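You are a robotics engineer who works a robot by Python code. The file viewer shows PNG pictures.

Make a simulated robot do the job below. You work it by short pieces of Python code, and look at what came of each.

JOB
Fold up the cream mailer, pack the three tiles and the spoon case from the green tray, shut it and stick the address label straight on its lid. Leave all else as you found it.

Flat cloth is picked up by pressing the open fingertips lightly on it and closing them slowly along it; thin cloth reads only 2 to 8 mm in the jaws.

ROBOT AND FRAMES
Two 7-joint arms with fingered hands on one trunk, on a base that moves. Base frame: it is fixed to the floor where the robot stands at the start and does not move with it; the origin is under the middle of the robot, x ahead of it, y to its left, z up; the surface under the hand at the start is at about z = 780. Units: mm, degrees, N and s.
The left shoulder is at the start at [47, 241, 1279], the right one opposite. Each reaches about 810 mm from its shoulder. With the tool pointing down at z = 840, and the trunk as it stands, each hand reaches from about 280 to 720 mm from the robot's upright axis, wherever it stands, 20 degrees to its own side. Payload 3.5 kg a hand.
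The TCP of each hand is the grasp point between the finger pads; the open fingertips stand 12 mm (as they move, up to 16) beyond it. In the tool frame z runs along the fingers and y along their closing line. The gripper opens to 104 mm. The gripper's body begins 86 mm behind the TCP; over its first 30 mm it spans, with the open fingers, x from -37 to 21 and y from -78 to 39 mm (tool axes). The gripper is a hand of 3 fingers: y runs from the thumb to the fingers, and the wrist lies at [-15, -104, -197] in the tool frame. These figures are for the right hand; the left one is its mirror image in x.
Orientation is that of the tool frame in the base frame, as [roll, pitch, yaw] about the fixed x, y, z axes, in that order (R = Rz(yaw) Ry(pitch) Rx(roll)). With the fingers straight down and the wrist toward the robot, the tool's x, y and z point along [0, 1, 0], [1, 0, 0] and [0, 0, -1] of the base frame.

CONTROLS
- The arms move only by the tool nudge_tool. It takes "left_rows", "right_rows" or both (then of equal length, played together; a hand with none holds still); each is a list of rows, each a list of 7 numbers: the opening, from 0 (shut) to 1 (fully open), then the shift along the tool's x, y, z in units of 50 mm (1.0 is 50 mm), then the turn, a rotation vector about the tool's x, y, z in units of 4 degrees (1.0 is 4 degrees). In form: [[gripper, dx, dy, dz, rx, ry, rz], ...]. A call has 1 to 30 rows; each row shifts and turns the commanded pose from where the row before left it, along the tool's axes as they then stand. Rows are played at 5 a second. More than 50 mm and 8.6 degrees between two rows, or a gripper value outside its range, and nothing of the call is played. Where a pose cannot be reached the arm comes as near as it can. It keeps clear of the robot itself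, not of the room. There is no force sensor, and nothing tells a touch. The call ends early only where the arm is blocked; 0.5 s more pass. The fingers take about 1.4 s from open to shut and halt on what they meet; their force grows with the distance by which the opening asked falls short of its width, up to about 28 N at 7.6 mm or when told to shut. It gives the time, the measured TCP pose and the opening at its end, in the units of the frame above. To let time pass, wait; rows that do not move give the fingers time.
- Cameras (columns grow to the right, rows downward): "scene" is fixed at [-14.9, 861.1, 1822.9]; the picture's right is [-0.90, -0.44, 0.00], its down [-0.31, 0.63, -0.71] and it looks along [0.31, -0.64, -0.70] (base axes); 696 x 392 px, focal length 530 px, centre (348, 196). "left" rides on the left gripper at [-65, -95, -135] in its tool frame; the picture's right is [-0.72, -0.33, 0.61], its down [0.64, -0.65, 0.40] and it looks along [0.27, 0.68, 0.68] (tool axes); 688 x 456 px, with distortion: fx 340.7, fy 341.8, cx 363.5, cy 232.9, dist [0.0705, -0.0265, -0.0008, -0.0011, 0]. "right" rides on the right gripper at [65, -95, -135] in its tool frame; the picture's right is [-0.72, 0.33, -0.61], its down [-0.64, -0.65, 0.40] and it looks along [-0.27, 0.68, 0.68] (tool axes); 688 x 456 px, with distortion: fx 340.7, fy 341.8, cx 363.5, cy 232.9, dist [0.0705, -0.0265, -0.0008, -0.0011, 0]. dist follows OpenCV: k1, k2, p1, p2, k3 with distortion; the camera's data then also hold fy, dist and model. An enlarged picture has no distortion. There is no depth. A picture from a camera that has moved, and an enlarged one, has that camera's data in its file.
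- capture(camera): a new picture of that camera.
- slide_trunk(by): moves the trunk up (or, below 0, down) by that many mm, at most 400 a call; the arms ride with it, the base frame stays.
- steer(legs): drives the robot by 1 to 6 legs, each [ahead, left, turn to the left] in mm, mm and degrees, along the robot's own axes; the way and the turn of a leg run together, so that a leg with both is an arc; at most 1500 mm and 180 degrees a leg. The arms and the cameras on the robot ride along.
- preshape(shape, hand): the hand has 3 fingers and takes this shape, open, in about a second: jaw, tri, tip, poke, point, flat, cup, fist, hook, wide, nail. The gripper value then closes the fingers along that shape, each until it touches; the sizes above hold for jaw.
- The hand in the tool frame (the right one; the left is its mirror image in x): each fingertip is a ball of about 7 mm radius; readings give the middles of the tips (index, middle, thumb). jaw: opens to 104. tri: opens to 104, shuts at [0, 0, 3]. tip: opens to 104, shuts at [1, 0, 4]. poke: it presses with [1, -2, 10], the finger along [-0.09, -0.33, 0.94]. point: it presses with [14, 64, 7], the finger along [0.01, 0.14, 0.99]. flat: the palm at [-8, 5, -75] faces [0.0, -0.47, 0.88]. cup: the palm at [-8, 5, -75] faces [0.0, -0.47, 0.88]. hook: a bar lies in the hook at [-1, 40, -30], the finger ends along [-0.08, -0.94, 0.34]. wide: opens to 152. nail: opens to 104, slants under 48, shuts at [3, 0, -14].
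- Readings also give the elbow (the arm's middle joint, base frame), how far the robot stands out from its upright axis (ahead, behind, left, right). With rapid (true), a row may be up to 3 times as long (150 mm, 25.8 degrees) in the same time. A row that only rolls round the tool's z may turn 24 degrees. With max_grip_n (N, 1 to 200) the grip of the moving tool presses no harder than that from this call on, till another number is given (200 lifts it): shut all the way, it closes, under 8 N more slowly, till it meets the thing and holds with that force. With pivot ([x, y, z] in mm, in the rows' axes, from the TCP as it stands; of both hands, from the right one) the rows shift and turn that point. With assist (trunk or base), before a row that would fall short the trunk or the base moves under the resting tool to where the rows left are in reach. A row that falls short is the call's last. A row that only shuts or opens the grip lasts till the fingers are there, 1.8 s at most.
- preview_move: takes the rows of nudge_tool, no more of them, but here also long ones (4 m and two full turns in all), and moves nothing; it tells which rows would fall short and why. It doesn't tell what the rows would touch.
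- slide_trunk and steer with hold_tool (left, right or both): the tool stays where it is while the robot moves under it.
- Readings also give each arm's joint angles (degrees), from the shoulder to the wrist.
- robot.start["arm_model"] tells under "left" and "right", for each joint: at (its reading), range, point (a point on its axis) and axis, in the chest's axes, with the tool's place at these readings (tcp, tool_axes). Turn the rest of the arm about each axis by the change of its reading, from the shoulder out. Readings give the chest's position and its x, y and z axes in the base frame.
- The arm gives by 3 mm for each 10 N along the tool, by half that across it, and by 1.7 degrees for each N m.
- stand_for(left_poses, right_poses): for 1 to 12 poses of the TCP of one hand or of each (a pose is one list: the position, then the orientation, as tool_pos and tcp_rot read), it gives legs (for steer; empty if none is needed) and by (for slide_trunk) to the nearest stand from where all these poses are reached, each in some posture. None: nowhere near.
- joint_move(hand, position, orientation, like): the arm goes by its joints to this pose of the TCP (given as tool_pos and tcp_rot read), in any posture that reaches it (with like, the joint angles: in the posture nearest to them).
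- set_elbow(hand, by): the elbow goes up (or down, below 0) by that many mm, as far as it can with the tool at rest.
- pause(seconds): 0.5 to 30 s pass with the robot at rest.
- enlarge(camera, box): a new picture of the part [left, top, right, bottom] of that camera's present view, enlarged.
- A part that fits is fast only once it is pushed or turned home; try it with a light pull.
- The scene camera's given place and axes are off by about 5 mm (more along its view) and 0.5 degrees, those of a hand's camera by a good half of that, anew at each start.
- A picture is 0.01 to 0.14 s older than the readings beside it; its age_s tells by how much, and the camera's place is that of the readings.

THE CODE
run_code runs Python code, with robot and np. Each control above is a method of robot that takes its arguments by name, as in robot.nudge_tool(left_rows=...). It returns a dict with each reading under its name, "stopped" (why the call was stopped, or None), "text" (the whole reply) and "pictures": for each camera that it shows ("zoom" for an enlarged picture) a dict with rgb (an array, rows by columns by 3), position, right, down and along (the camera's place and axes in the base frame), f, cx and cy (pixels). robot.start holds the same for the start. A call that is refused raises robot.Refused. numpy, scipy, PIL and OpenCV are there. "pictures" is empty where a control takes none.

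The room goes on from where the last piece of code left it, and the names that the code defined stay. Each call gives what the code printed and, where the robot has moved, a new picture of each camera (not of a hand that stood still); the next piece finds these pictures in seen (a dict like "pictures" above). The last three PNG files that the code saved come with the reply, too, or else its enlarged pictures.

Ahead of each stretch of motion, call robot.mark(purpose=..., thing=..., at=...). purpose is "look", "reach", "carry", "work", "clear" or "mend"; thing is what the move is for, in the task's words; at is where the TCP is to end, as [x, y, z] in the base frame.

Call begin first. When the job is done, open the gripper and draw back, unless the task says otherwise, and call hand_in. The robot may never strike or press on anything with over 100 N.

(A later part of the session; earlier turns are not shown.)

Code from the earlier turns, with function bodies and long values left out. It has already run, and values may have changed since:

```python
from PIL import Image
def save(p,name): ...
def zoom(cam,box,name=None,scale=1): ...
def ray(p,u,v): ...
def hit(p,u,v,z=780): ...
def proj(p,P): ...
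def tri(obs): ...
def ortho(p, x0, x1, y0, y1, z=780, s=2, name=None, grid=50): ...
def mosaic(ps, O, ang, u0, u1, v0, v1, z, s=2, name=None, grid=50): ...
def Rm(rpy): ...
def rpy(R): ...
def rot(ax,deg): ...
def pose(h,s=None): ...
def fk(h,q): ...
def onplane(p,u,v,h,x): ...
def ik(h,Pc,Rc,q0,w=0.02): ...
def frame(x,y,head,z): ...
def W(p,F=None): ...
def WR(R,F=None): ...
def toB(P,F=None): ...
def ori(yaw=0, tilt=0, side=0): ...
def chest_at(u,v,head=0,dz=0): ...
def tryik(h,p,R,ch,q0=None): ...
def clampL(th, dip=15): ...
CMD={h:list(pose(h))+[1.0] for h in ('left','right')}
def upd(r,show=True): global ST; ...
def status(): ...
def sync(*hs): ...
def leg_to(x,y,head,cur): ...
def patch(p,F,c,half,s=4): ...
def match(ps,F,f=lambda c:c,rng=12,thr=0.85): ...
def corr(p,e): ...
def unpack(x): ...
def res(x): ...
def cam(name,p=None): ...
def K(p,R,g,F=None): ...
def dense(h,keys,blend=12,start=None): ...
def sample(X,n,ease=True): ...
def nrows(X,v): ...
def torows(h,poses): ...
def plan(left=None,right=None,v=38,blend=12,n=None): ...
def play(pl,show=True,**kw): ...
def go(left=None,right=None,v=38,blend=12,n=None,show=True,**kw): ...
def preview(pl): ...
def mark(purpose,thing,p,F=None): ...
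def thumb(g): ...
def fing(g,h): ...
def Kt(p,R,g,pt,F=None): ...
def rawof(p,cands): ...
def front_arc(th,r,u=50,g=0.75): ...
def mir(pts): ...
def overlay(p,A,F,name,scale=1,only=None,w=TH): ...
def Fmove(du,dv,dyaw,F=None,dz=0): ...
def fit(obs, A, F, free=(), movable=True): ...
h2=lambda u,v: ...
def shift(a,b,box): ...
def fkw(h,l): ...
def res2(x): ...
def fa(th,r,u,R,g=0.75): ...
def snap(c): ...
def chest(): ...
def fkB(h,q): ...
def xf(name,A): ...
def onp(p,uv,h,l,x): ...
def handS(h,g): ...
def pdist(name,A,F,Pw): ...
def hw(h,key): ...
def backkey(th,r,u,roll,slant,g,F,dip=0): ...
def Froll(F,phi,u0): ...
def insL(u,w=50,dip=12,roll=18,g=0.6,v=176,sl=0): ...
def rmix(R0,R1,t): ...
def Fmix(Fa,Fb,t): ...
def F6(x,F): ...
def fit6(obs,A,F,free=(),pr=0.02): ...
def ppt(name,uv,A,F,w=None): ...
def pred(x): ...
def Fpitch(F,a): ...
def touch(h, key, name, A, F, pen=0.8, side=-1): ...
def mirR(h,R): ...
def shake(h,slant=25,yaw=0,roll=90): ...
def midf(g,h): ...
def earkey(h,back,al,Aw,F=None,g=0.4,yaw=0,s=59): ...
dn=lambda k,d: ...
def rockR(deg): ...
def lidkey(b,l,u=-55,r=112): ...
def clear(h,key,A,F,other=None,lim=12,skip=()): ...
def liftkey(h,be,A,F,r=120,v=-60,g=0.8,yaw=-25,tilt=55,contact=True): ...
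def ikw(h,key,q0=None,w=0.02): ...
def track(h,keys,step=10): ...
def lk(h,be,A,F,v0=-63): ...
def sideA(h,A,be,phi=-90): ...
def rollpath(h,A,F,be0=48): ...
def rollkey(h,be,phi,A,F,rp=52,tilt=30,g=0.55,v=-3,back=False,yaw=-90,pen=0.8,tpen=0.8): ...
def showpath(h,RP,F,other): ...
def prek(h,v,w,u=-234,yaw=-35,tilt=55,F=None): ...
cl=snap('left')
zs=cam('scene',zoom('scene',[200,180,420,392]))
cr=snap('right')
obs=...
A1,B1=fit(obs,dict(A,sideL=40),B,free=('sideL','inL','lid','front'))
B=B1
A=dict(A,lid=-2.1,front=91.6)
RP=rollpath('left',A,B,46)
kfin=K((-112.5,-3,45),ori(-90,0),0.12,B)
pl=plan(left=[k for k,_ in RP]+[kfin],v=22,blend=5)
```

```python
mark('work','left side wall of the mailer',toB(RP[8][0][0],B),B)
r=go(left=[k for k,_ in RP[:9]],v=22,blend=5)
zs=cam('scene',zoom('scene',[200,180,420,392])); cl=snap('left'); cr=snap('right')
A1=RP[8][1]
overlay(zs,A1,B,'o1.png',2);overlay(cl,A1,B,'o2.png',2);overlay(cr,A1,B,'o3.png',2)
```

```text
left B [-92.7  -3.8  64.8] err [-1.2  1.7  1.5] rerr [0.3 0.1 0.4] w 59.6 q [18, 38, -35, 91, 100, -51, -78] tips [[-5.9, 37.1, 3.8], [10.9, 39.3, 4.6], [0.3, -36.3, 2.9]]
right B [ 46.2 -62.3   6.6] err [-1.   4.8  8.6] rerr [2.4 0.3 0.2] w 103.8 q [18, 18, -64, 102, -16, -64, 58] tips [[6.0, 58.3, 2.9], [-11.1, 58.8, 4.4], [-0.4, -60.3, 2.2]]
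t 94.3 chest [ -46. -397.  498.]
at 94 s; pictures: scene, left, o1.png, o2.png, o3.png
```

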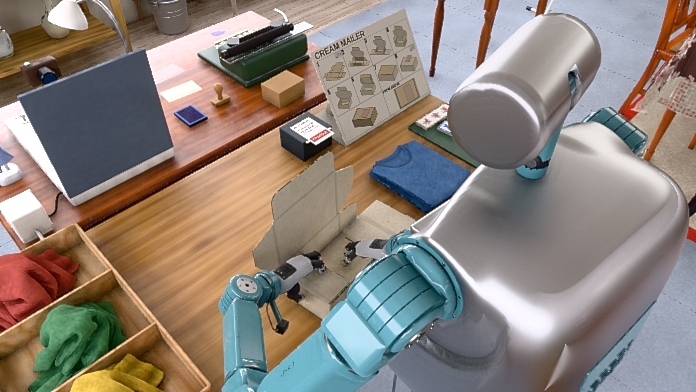

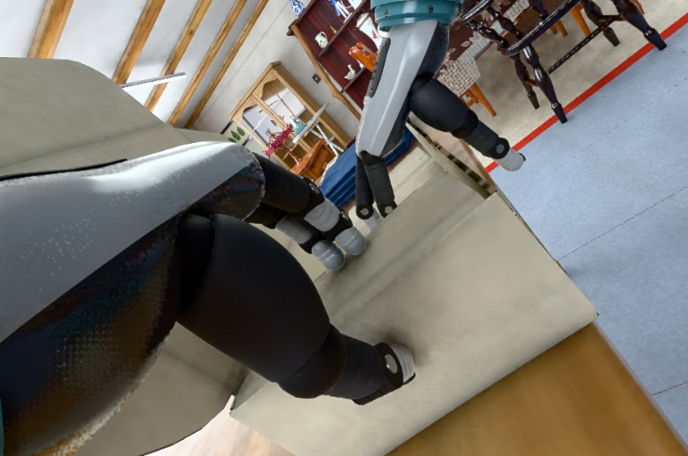

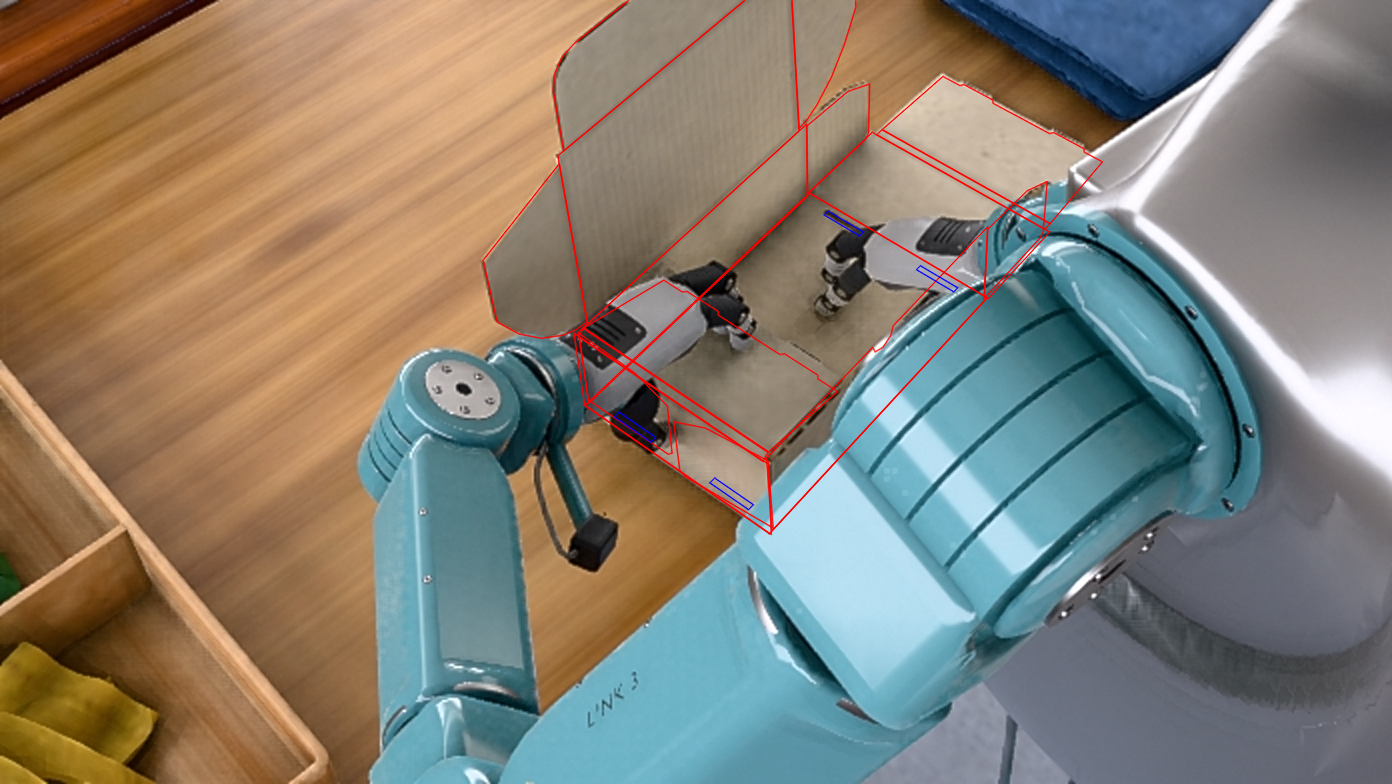

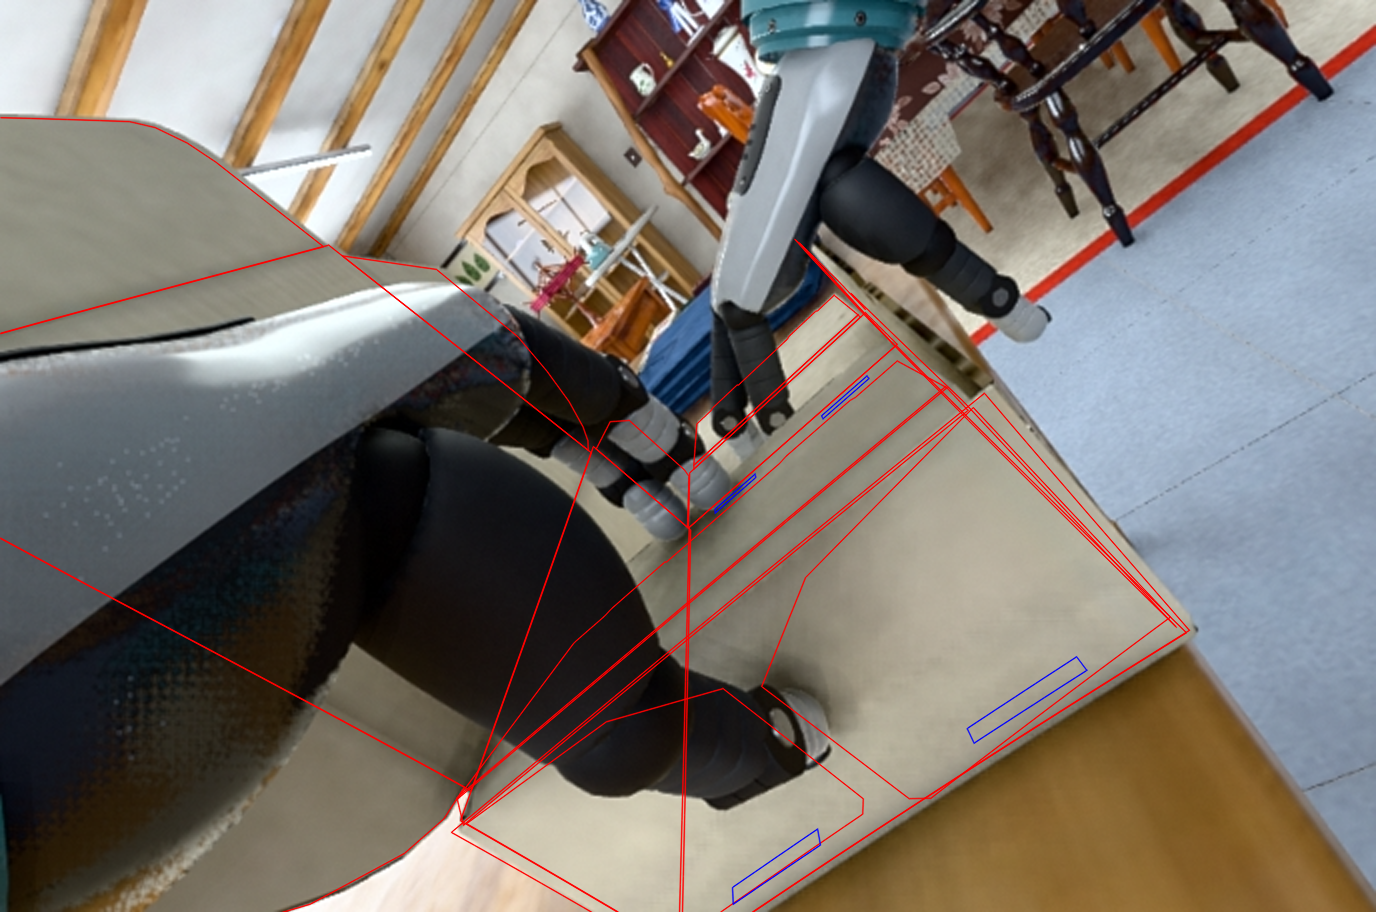

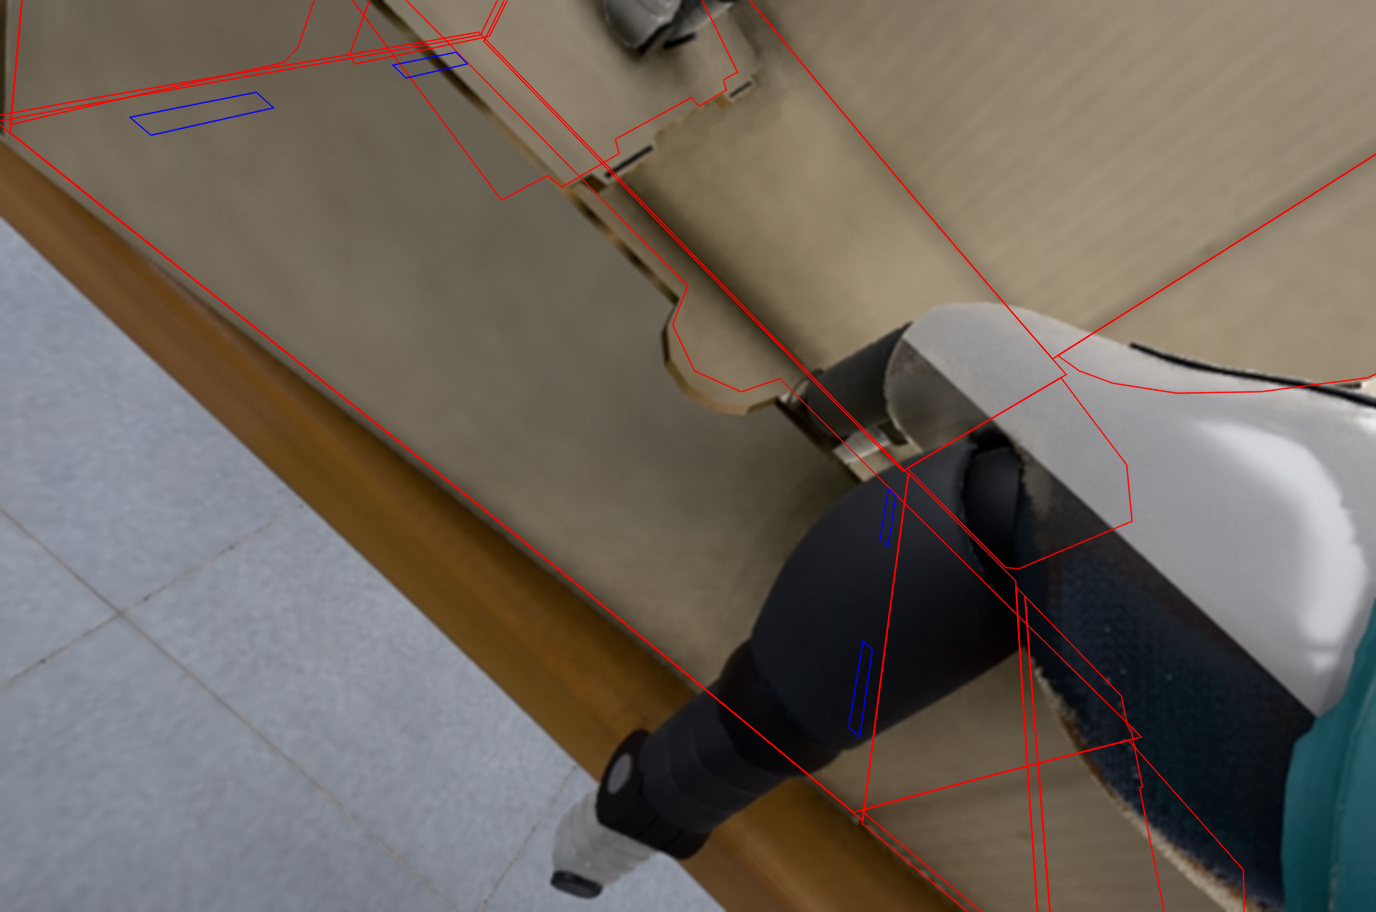

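```python
kfin=K((-112.5,-3,42),ori(-90,0),0.0,B)
mark('work','left inner flap of the mailer',(-112.5,-3,42),B)
pl=plan(left=[k for k,_ in RP[9:]]+[kfin],v=14,blend=4)
pl['left']+= [kfin]*2
r=play(pl)
zs=cam('scene',zoom('scene',[200,180,420,392])); cl=snap('left'); cr=snap('right')
A1=sideA('left',A,90,90)
overlay(zs,A1,B,'o1.png',2);overlay(cl,A1,B,'o2.png',2);overlay(cr,A1,B,'o3.png',2)
```

```text
left B [-111.1   -3.4   41.6] err [ 1.4 -0.4 -0.4] rerr [-0.1 -0.2 -0. ] w 32.1 q [29, 39, -48, 96, 70, -58, -46] tips [[-5.6, 25.4, 3.9], [10.5, 24.9, 3.1], [-0.8, -17.6, 1.4]]
right B [ 46.2 -62.5   6.6] err [-1.   4.6  8.6] rerr [2.4 0.3 0.3] w 103.9 q [18, 18, -64, 102, -16, -64, 58] tips [[6.0, 58.3, 2.9], [-11.1, 58.8, 4.4], [-0.4, -60.3, 2.2]]
t 97.8 chest [ -45. -397.  498.]
at 98 s; pictures: scene, left, o1.png, o2.png, o3.png
```

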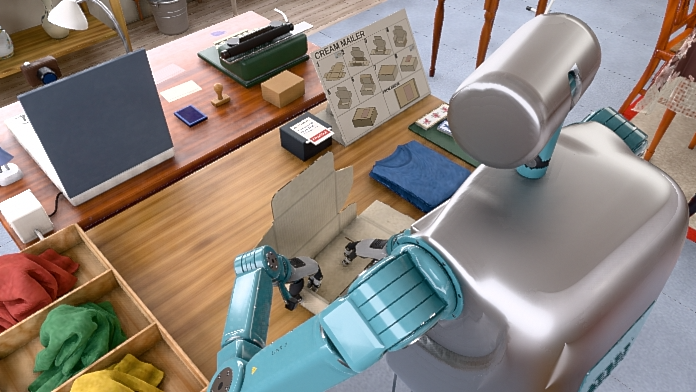

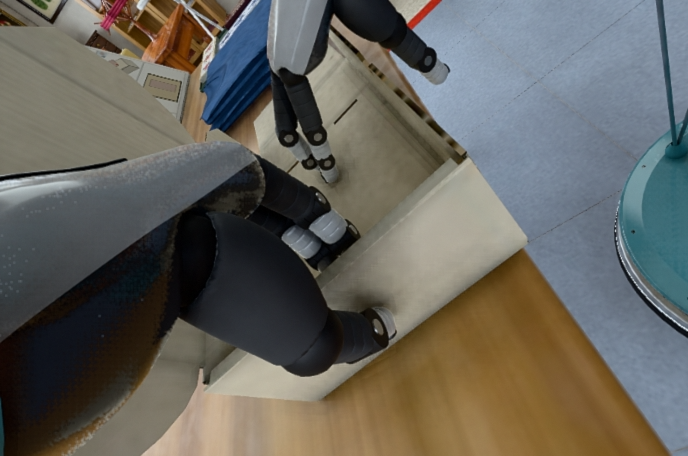

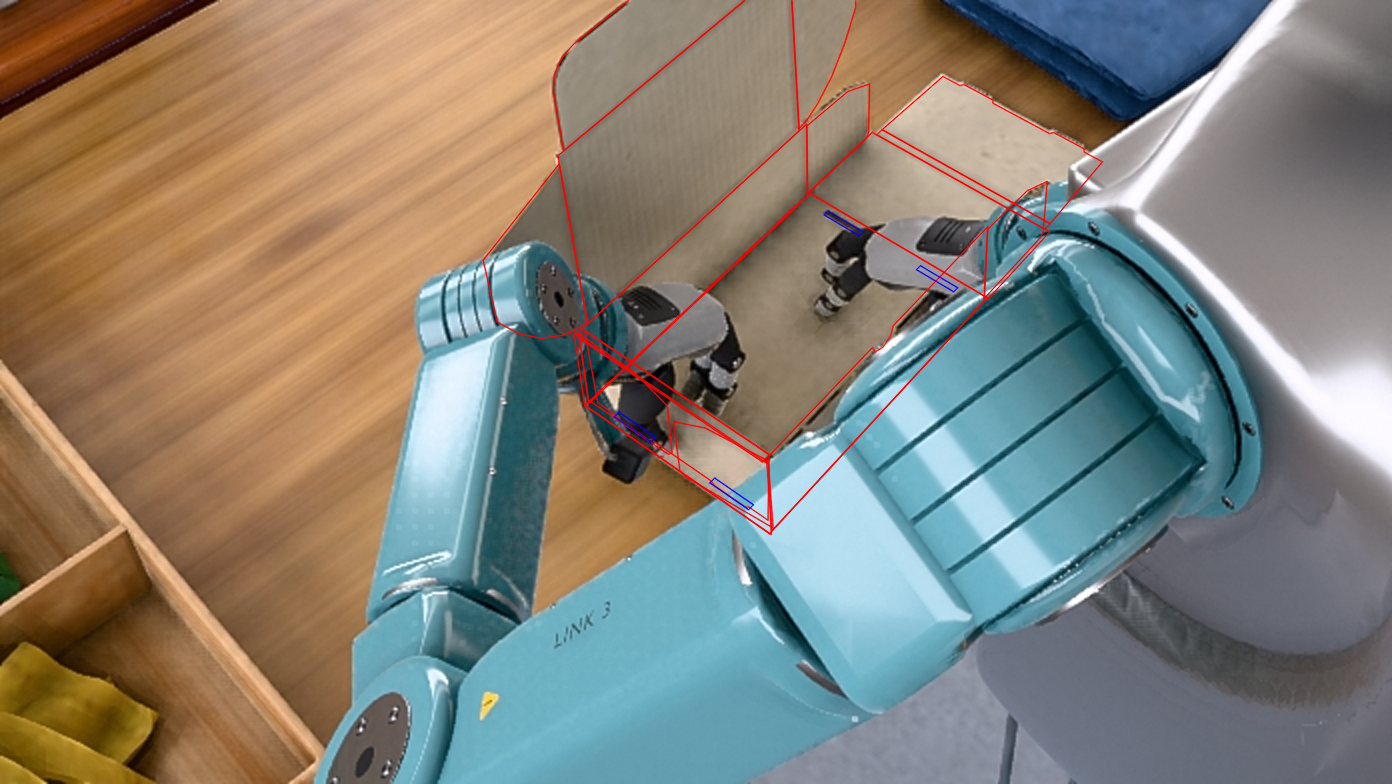

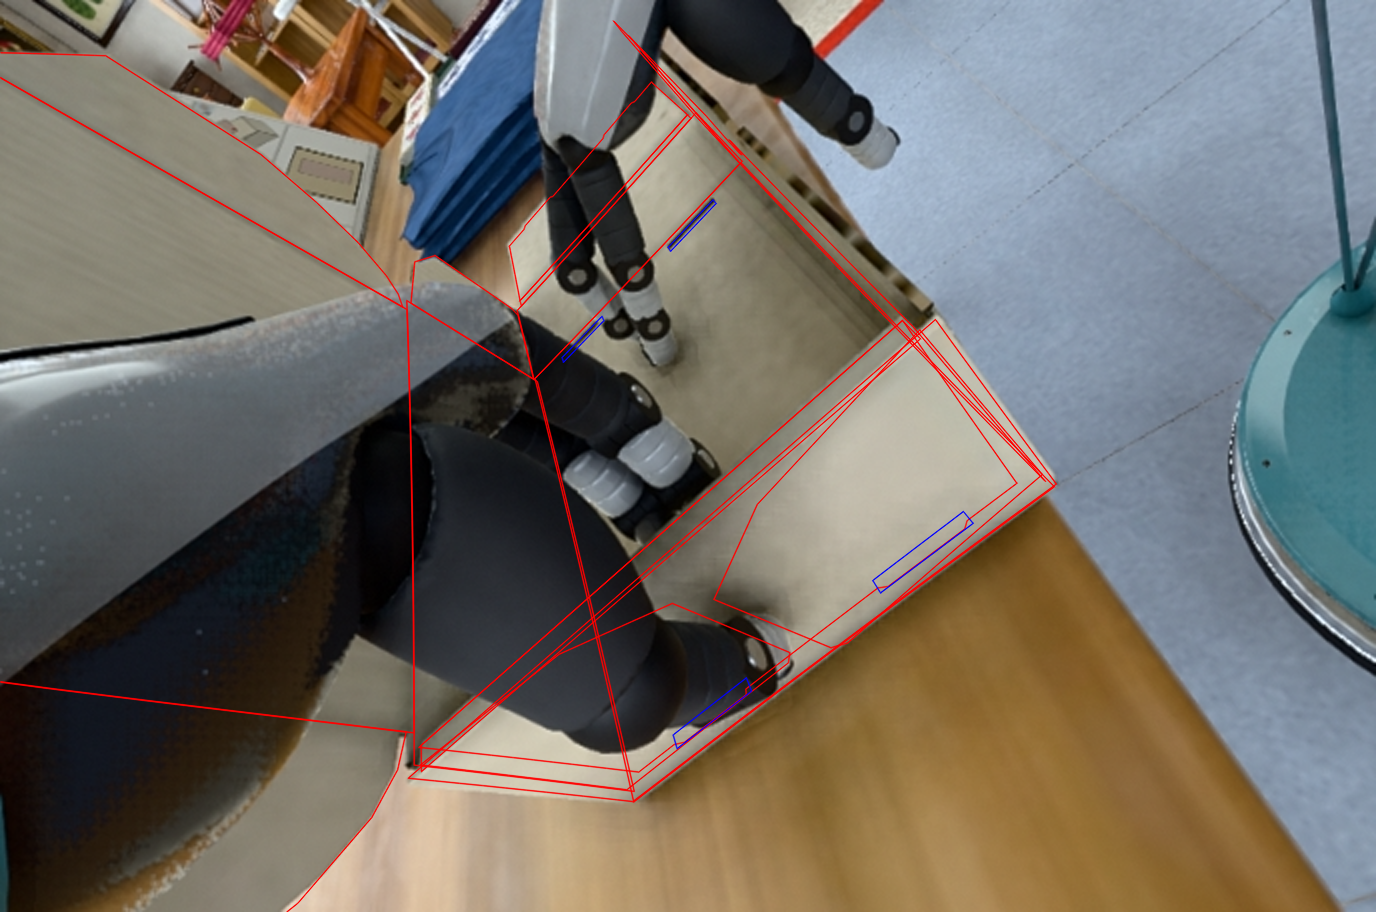

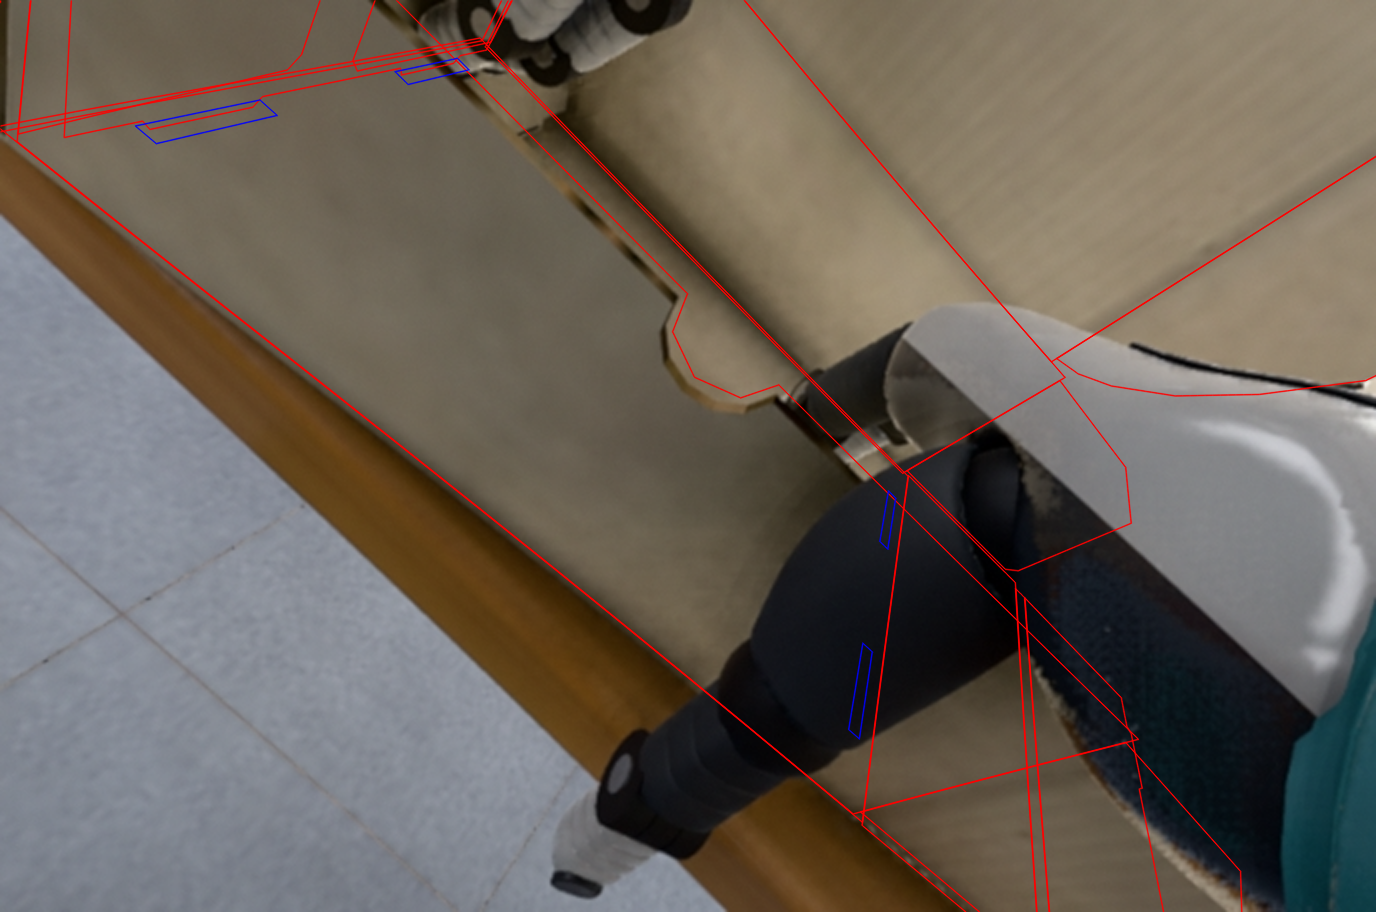

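```python
z=zoom('right',[170,0,370,110]); zr=cam('right',z)
Image.fromarray(z['rgb']).resize((1376,int(1376*z['rgb'].shape[0]/z['rgb'].shape[1])),Image.LANCZOS).save('o1.png')
overlay(zr,sideA('left',A,90,70),B,'o2.png',2,only=['inL','spineL','base','front'],w=0)
z=zoom('left',[280,120,540,300]); zl2=cam('left',z)
overlay(zl2,sideA('left',A,90,70),B,'o3.png',2,only=['inL','spineL','sideL'],w=0)
print(z['rgb'].shape)
```

```text
(452, 688, 3)
at 98 s; pictures: o1.png, o2.png, o3.png
```

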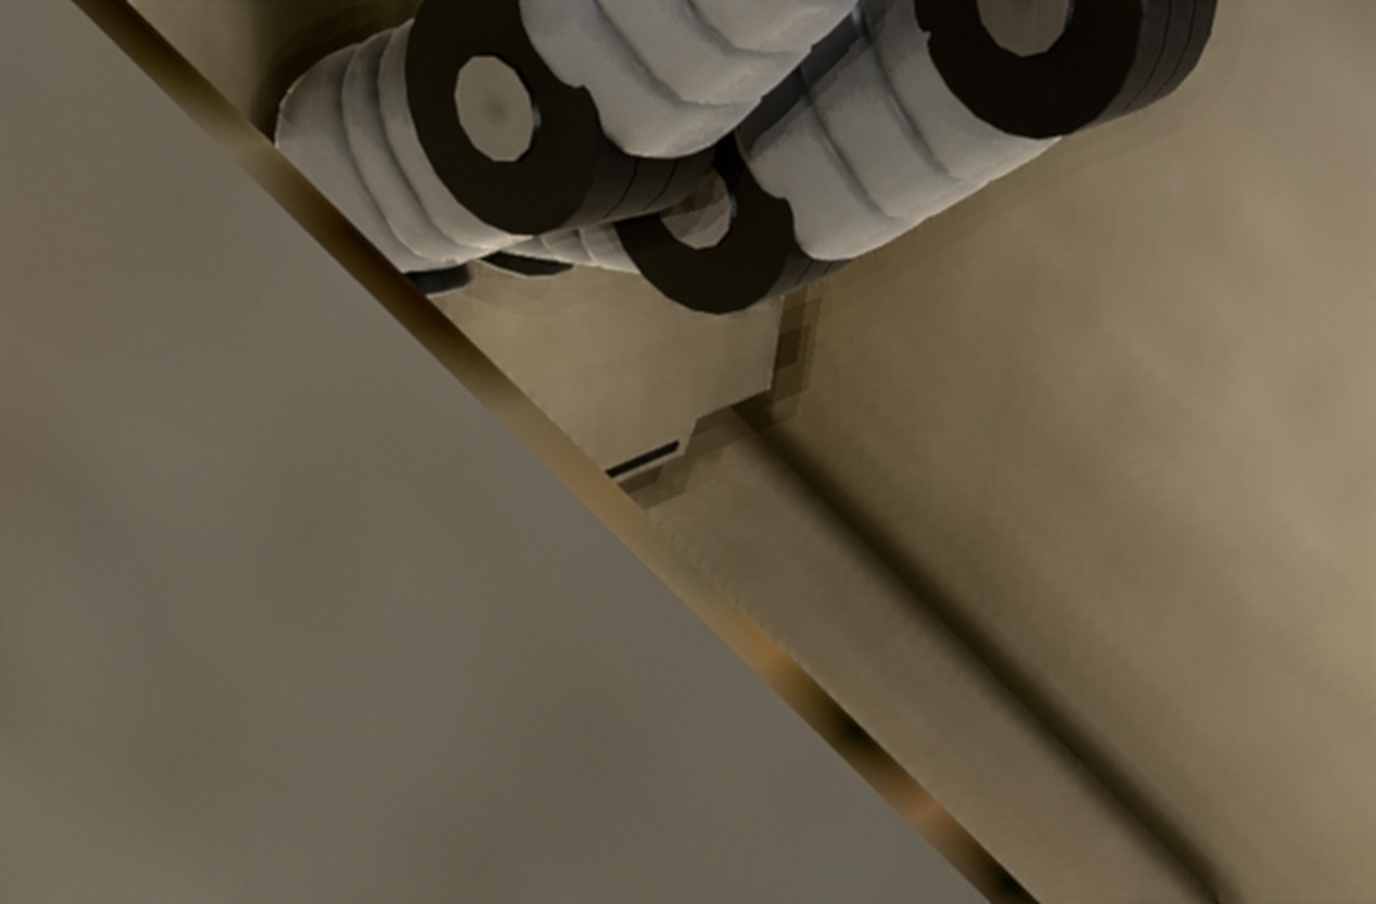

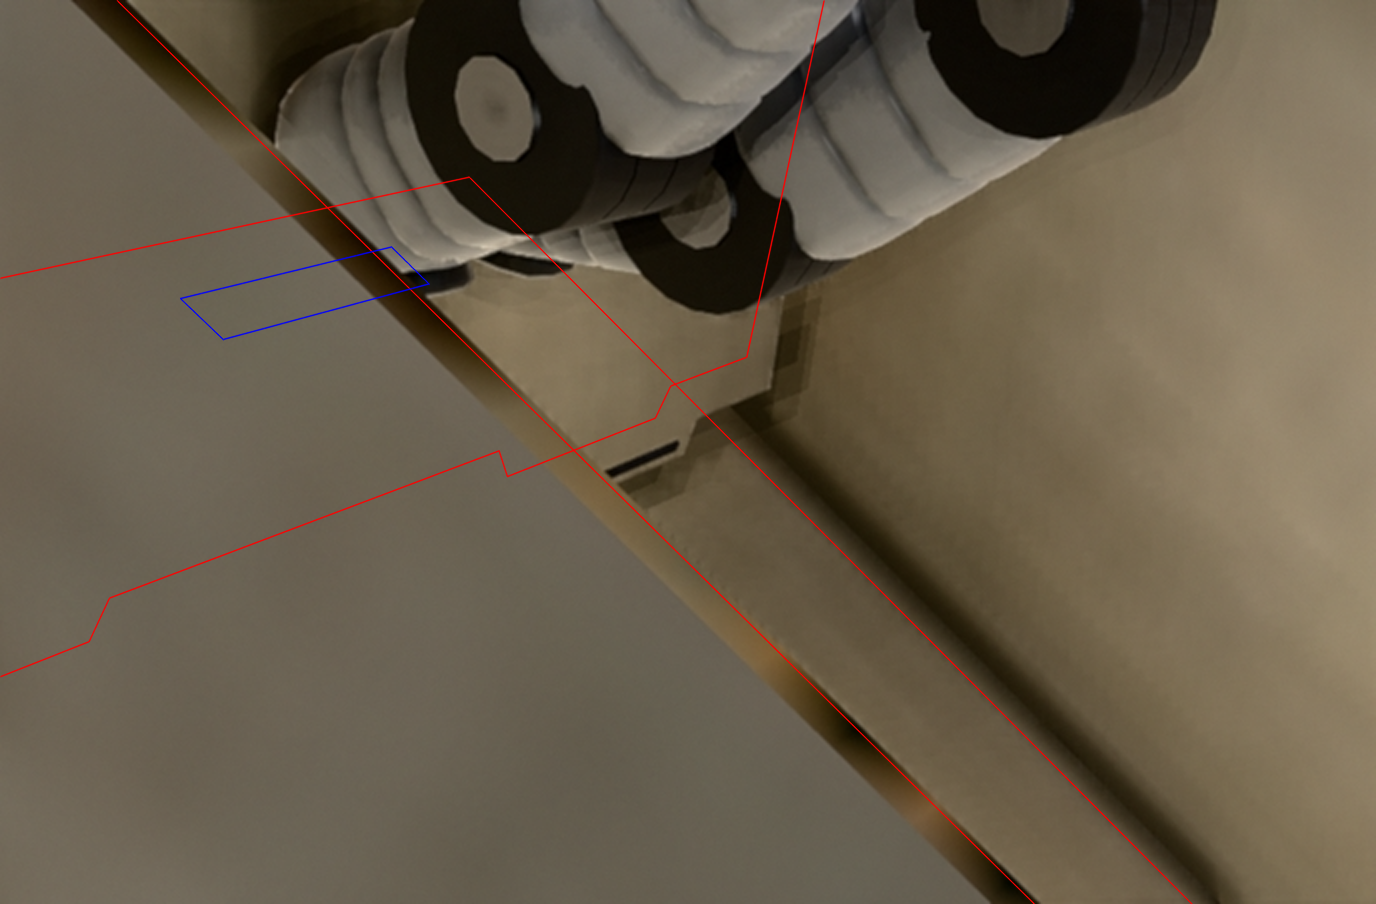

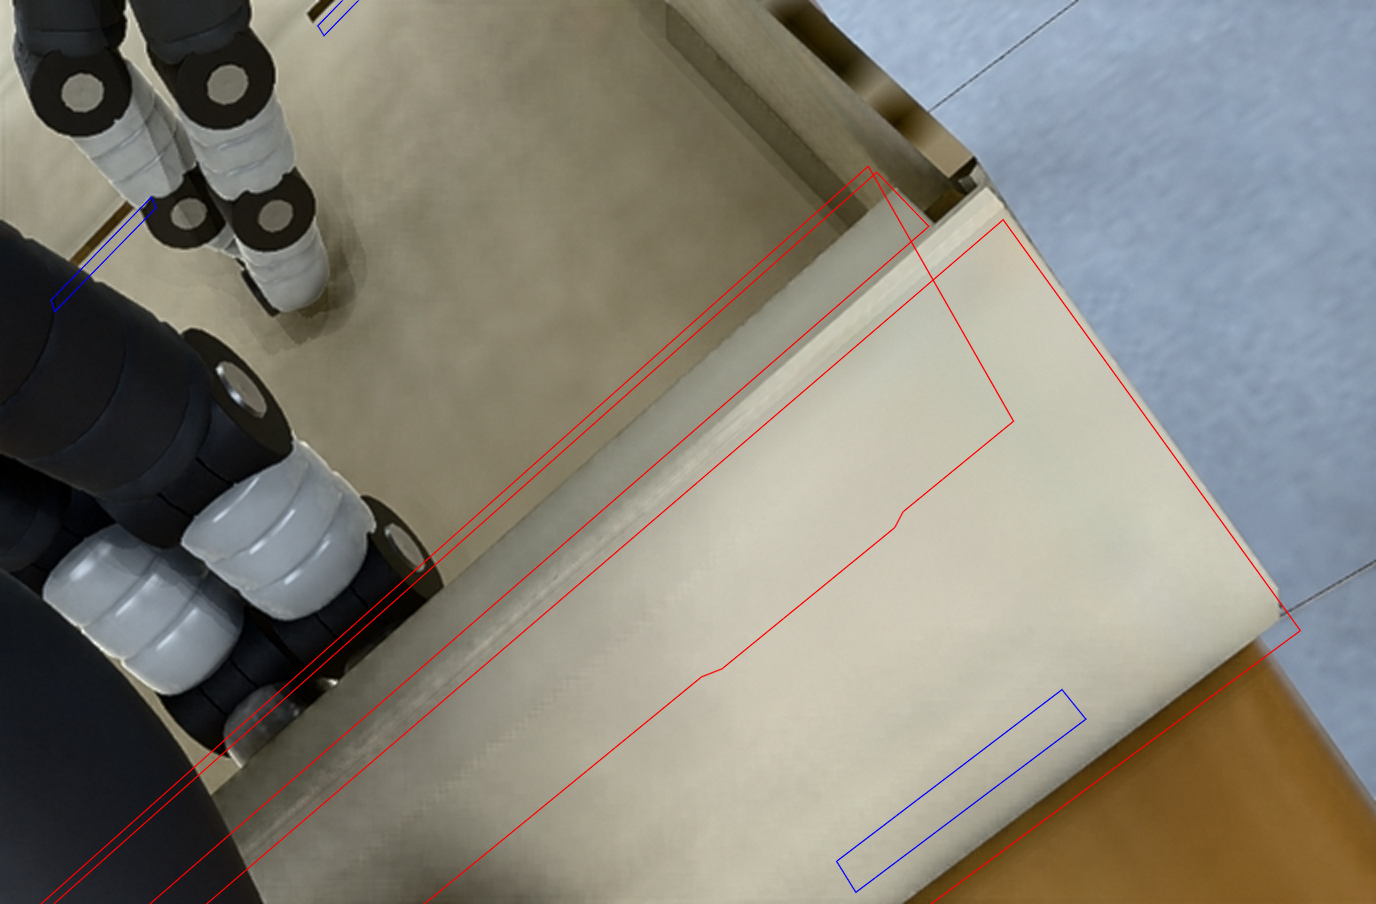

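```python
A1=sideA('left',A,90,90)
for w in (42,34,28,22,16):
    for t in (0,-6,6):
        print(w,t,clear('left',K((-112.5,-3,w),ori(-90,t),0.11,B),A1,B,lim=6,skip=('efL','ebL')))
print(r['text'][:1500])
```

```text
42 0 ftip-inL:0 ttip-sideL:0 thumb-sideL:5 fing-inL:6
42 -6 ftip-inL:0 ttip-sideL:1 thumb-sideL:4 fing-inL:6
42 6 ftip-inL:0 ttip-sideL:0 fing-inL:5 thumb-sideL:6
34 0 ftip-inL:0 ttip-sideL:0 thumb-sideL:5 fing-inL:6
34 -6 ftip-inL:0 ttip-sideL:1 thumb-sideL:4 fing-inL:6
34 6 ftip-inL:0 ttip-sideL:0 fing-inL:5 thumb-sideL:6
28 0 ftip-inL:0 ttip-sideL:0 thumb-sideL:5 fing-inL:6
28 -6 ftip-inL:0 ttip-sideL:1 thumb-sideL:4 fing-inL:6
28 6 ftip-inL:0 ttip-sideL:0 fing-inL:5 thumb-sideL:6
22 0 ftip-inL:0 ttip-sideL:0 thumb-sideL:5 fing-inL:6
22 -6 ftip-inL:0 ttip-sideL:1 thumb-sideL:2 thumb-spineL:3 fing-inL:6
22 6 ftip-inL:0 ttip-sideL:0 fing-inL:5 thumb-sideL:6
16 0 ftip-inL:0 ttip-sideL:0 ftip-base:2 ftip-TABLE:5 thumb-sideL:5 ttip-TABLE:5 fing-inL:6
16 -6 thumb-sideL:-1 ftip-base:0 ftip-inL:0 thumb-spineL:1 ttip-sideL:1 ftip-TABLE:4 fing-base:5 fing-inL:6
16 6 ftip-inL:0 ttip-sideL:0 ftip-base:3 ttip-TABLE:4 fing-inL:5 ttip-base:5 thumb-sideL:6
t: 97.8
left_tool_pos: [374.9, 274.4, 822.4]
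left_tcp_rot: [179.8, 0.1, -11.7]
left_width: 32.1
left_shape: jaw
left_fingertips: [[-5.6, 25.4, 3.9], [10.5, 24.9, 3.1], [-0.8, -17.6, 1.4]]
left_joint angles: [28.7, 39.2, -47.9, 96.5, 70.0, -57.9, -46.2]
left_elbow: [272.0, 610.8, 1061.7]
right_tool_pos: [285.2, 132.4, 787.4]
right_tcp_rot: [173.6, -0.2, 80.4]
right_width: 103.9
right_shape: jaw
right_fingertips: [[6.0, 58.3, 2.9], [-11.1, 58.8, 4.4], [-0.4, -60.3, 2.2]]
right_joint angles: [17.5, 18.5, -64.2, 101.9, -15.7, -64.4, 58.3]
right_elbow: [-59.9, -36.6, 995.0]
left joints allow a turn about the tool's z of: [160.0, -120.0]
trunk travel left (down, up): [-374.0, 380.0]
robot x, y, heading: [-46.7, 301.6, -23.6]
stands out: [449.0, 240.0, 492.0, 377.0]
chest position: [-24.1, 289.4, 1278.5]
chest axes: [[0.9124, -0.4022, -0.0753], [0.4034, 0.915, 0.0001], [0.0688, -0.0305, 0.9972]]
at 98 s; pictures: none, as the robot has not moved
```

```python
mark('work','left inner flap of the mailer',(-112,-3,24),B)
kf=K((-112,-3,24),ori(-90,2),0.0,B)
pl={'left':[K((-111,-3,39),ori(-90,0),0.28,B),K((-109.5,-3,31),ori(-90,1),0.28,B),K((-109.5,-3,24),ori(-90,2),0.25,B),K((-111,-3,24),ori(-90,2),0.1,B),kf,kf,kf,kf]}
r=play(pl)
z=zoom('right',[150,0,350,110]); zr=cam('right',z)
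overlay(zr,sideA('left',A,90,90),B,'o2.png',2,only=['inL','spineL','base','front'],w=0)
```

```text
left B [-114.3   -1.5   23.9] err [-2.3  1.5 -0.1] rerr [-0.   0.1  0.2] w 17.1 q [27, 38, -47, 92, 73, -55, -52] tips [[-6.4, 11.8, 0.9], [11.0, 12.7, 1.2], [-1.4, -7.3, -0.3]]
right B [ 46.5 -62.7   6.6] err [-0.7  4.4  8.6] rerr [2.4 0.2 0.1] w 103.7 q [17, 19, -64, 102, -16, -65, 58] tips [[6.0, 58.3, 2.9], [-11.1, 58.8, 4.4], [-0.4, -60.3, 2.2]]
t 100.3 chest [ -46. -397.  498.]
at 100 s; pictures: scene, left, o2.png
```

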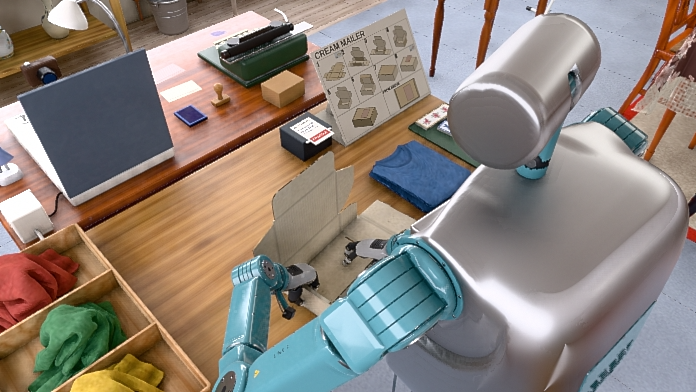

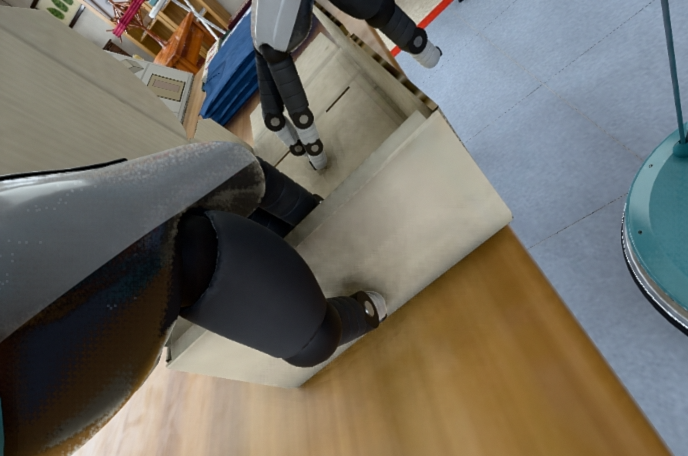

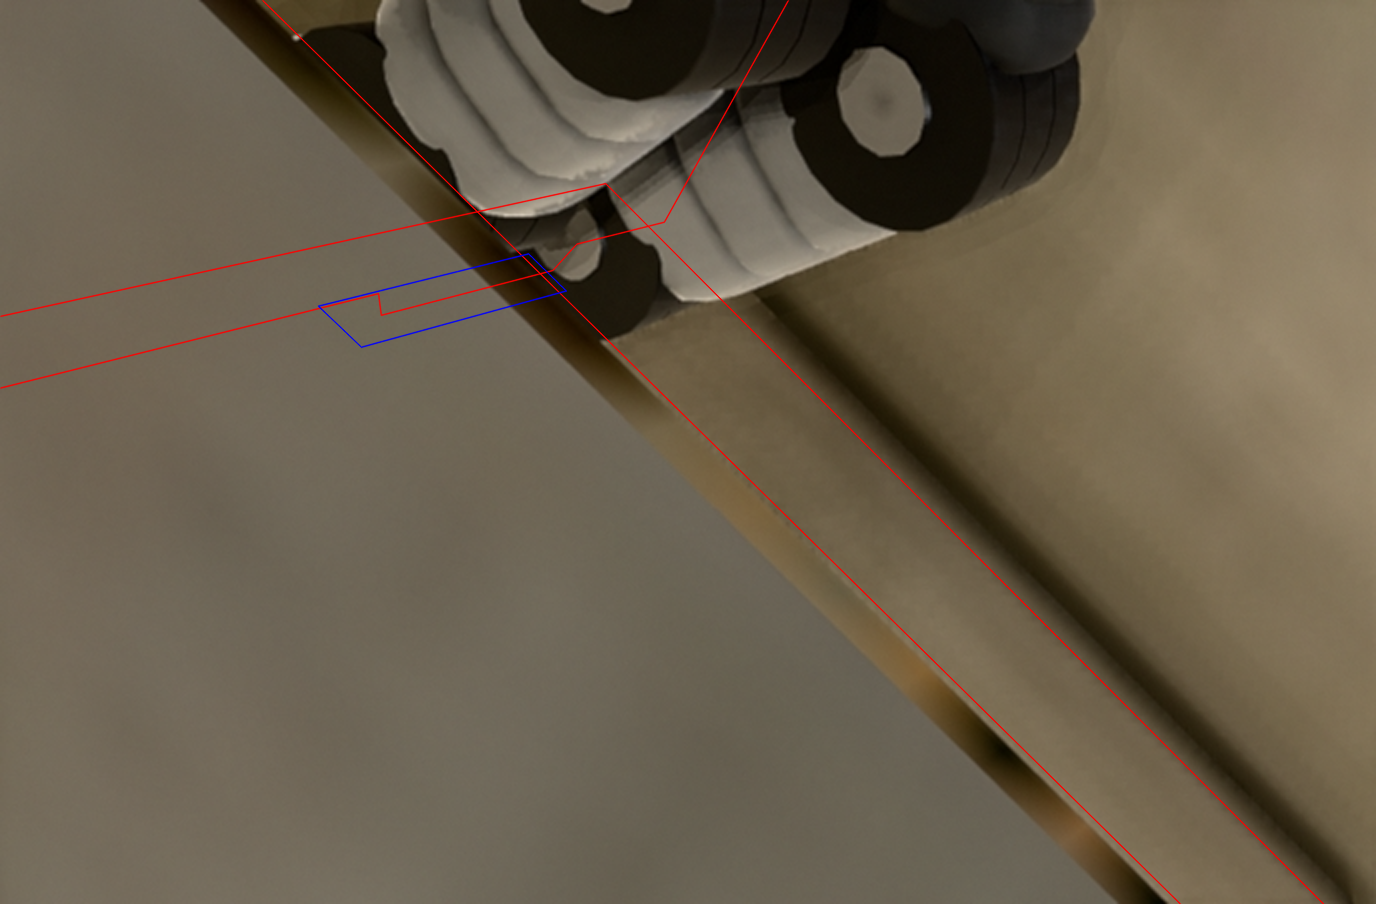

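```python
import linecache
ks=[k for k in linecache.cache if k.startswith('<')]
print(ks[-30:])
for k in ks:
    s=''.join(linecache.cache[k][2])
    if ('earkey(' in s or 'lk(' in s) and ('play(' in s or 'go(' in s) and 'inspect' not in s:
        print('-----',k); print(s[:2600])
```

```text
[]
at 100 s; pictures: none, as the robot has not moved
```

```python
print(earkey.__code__.co_filename, lk.__code__.co_filename, rollpath.__code__.co_filename)
ks=list(linecache.cache); print(len(ks), ks[-12:])
import os,re
d=os.path.dirname(earkey.__code__.co_filename); print(d)
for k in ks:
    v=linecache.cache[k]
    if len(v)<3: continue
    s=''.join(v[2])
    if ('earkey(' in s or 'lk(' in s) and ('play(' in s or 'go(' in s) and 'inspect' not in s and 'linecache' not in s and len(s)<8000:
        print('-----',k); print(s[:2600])
```

```text
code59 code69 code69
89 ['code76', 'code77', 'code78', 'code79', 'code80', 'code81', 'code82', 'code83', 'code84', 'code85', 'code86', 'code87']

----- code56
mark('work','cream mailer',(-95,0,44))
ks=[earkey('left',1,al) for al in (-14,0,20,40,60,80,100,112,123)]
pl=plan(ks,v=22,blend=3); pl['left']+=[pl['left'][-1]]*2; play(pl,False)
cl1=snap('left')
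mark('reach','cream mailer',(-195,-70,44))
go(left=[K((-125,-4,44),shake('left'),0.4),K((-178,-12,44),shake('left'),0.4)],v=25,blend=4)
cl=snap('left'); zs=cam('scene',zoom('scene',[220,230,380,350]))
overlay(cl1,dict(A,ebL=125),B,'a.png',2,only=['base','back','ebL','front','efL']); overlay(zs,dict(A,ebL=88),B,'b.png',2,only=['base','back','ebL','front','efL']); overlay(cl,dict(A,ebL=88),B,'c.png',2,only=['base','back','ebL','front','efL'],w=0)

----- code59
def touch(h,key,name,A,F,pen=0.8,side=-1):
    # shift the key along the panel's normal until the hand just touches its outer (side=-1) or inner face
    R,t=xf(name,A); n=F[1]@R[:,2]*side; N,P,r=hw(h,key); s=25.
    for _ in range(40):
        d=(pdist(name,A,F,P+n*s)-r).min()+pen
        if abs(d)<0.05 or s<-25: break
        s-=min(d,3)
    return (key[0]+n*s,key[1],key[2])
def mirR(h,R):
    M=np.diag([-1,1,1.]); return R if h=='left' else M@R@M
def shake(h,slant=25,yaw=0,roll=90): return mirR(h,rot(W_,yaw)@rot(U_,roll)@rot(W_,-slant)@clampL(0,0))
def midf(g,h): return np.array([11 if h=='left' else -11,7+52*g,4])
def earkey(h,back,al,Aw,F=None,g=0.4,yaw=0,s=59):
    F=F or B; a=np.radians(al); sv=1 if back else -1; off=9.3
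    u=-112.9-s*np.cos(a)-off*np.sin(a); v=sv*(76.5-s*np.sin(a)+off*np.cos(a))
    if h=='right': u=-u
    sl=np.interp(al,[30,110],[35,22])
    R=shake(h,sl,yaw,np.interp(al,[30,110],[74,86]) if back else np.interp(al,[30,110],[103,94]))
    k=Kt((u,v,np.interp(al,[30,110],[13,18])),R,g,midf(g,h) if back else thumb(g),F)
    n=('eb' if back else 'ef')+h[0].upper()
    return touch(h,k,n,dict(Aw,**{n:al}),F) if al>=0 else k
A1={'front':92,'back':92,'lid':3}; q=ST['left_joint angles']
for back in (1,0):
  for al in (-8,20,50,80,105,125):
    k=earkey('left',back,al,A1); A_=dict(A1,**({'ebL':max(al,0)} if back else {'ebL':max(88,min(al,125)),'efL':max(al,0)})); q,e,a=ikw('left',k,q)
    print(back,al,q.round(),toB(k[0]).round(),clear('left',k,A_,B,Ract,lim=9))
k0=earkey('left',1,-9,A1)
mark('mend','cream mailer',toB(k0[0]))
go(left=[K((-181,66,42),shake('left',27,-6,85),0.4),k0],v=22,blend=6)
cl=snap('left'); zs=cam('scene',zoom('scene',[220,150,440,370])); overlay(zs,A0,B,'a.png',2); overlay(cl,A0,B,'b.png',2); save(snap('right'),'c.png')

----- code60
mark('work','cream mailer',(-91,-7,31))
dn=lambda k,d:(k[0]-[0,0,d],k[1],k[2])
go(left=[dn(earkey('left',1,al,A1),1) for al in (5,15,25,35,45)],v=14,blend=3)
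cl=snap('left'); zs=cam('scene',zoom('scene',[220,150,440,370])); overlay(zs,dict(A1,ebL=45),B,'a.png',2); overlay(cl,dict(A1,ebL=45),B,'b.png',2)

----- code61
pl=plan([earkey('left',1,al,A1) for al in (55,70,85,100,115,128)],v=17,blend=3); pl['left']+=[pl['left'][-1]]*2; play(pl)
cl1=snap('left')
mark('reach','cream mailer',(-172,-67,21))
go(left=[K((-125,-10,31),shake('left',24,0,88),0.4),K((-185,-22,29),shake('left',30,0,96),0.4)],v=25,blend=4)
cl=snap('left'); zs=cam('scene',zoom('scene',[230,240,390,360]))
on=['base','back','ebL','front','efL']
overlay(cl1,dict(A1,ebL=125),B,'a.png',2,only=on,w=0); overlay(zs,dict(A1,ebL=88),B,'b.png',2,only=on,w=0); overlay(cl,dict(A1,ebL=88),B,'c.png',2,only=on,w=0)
at 100 s; pictures: none, as the robot has not moved
```

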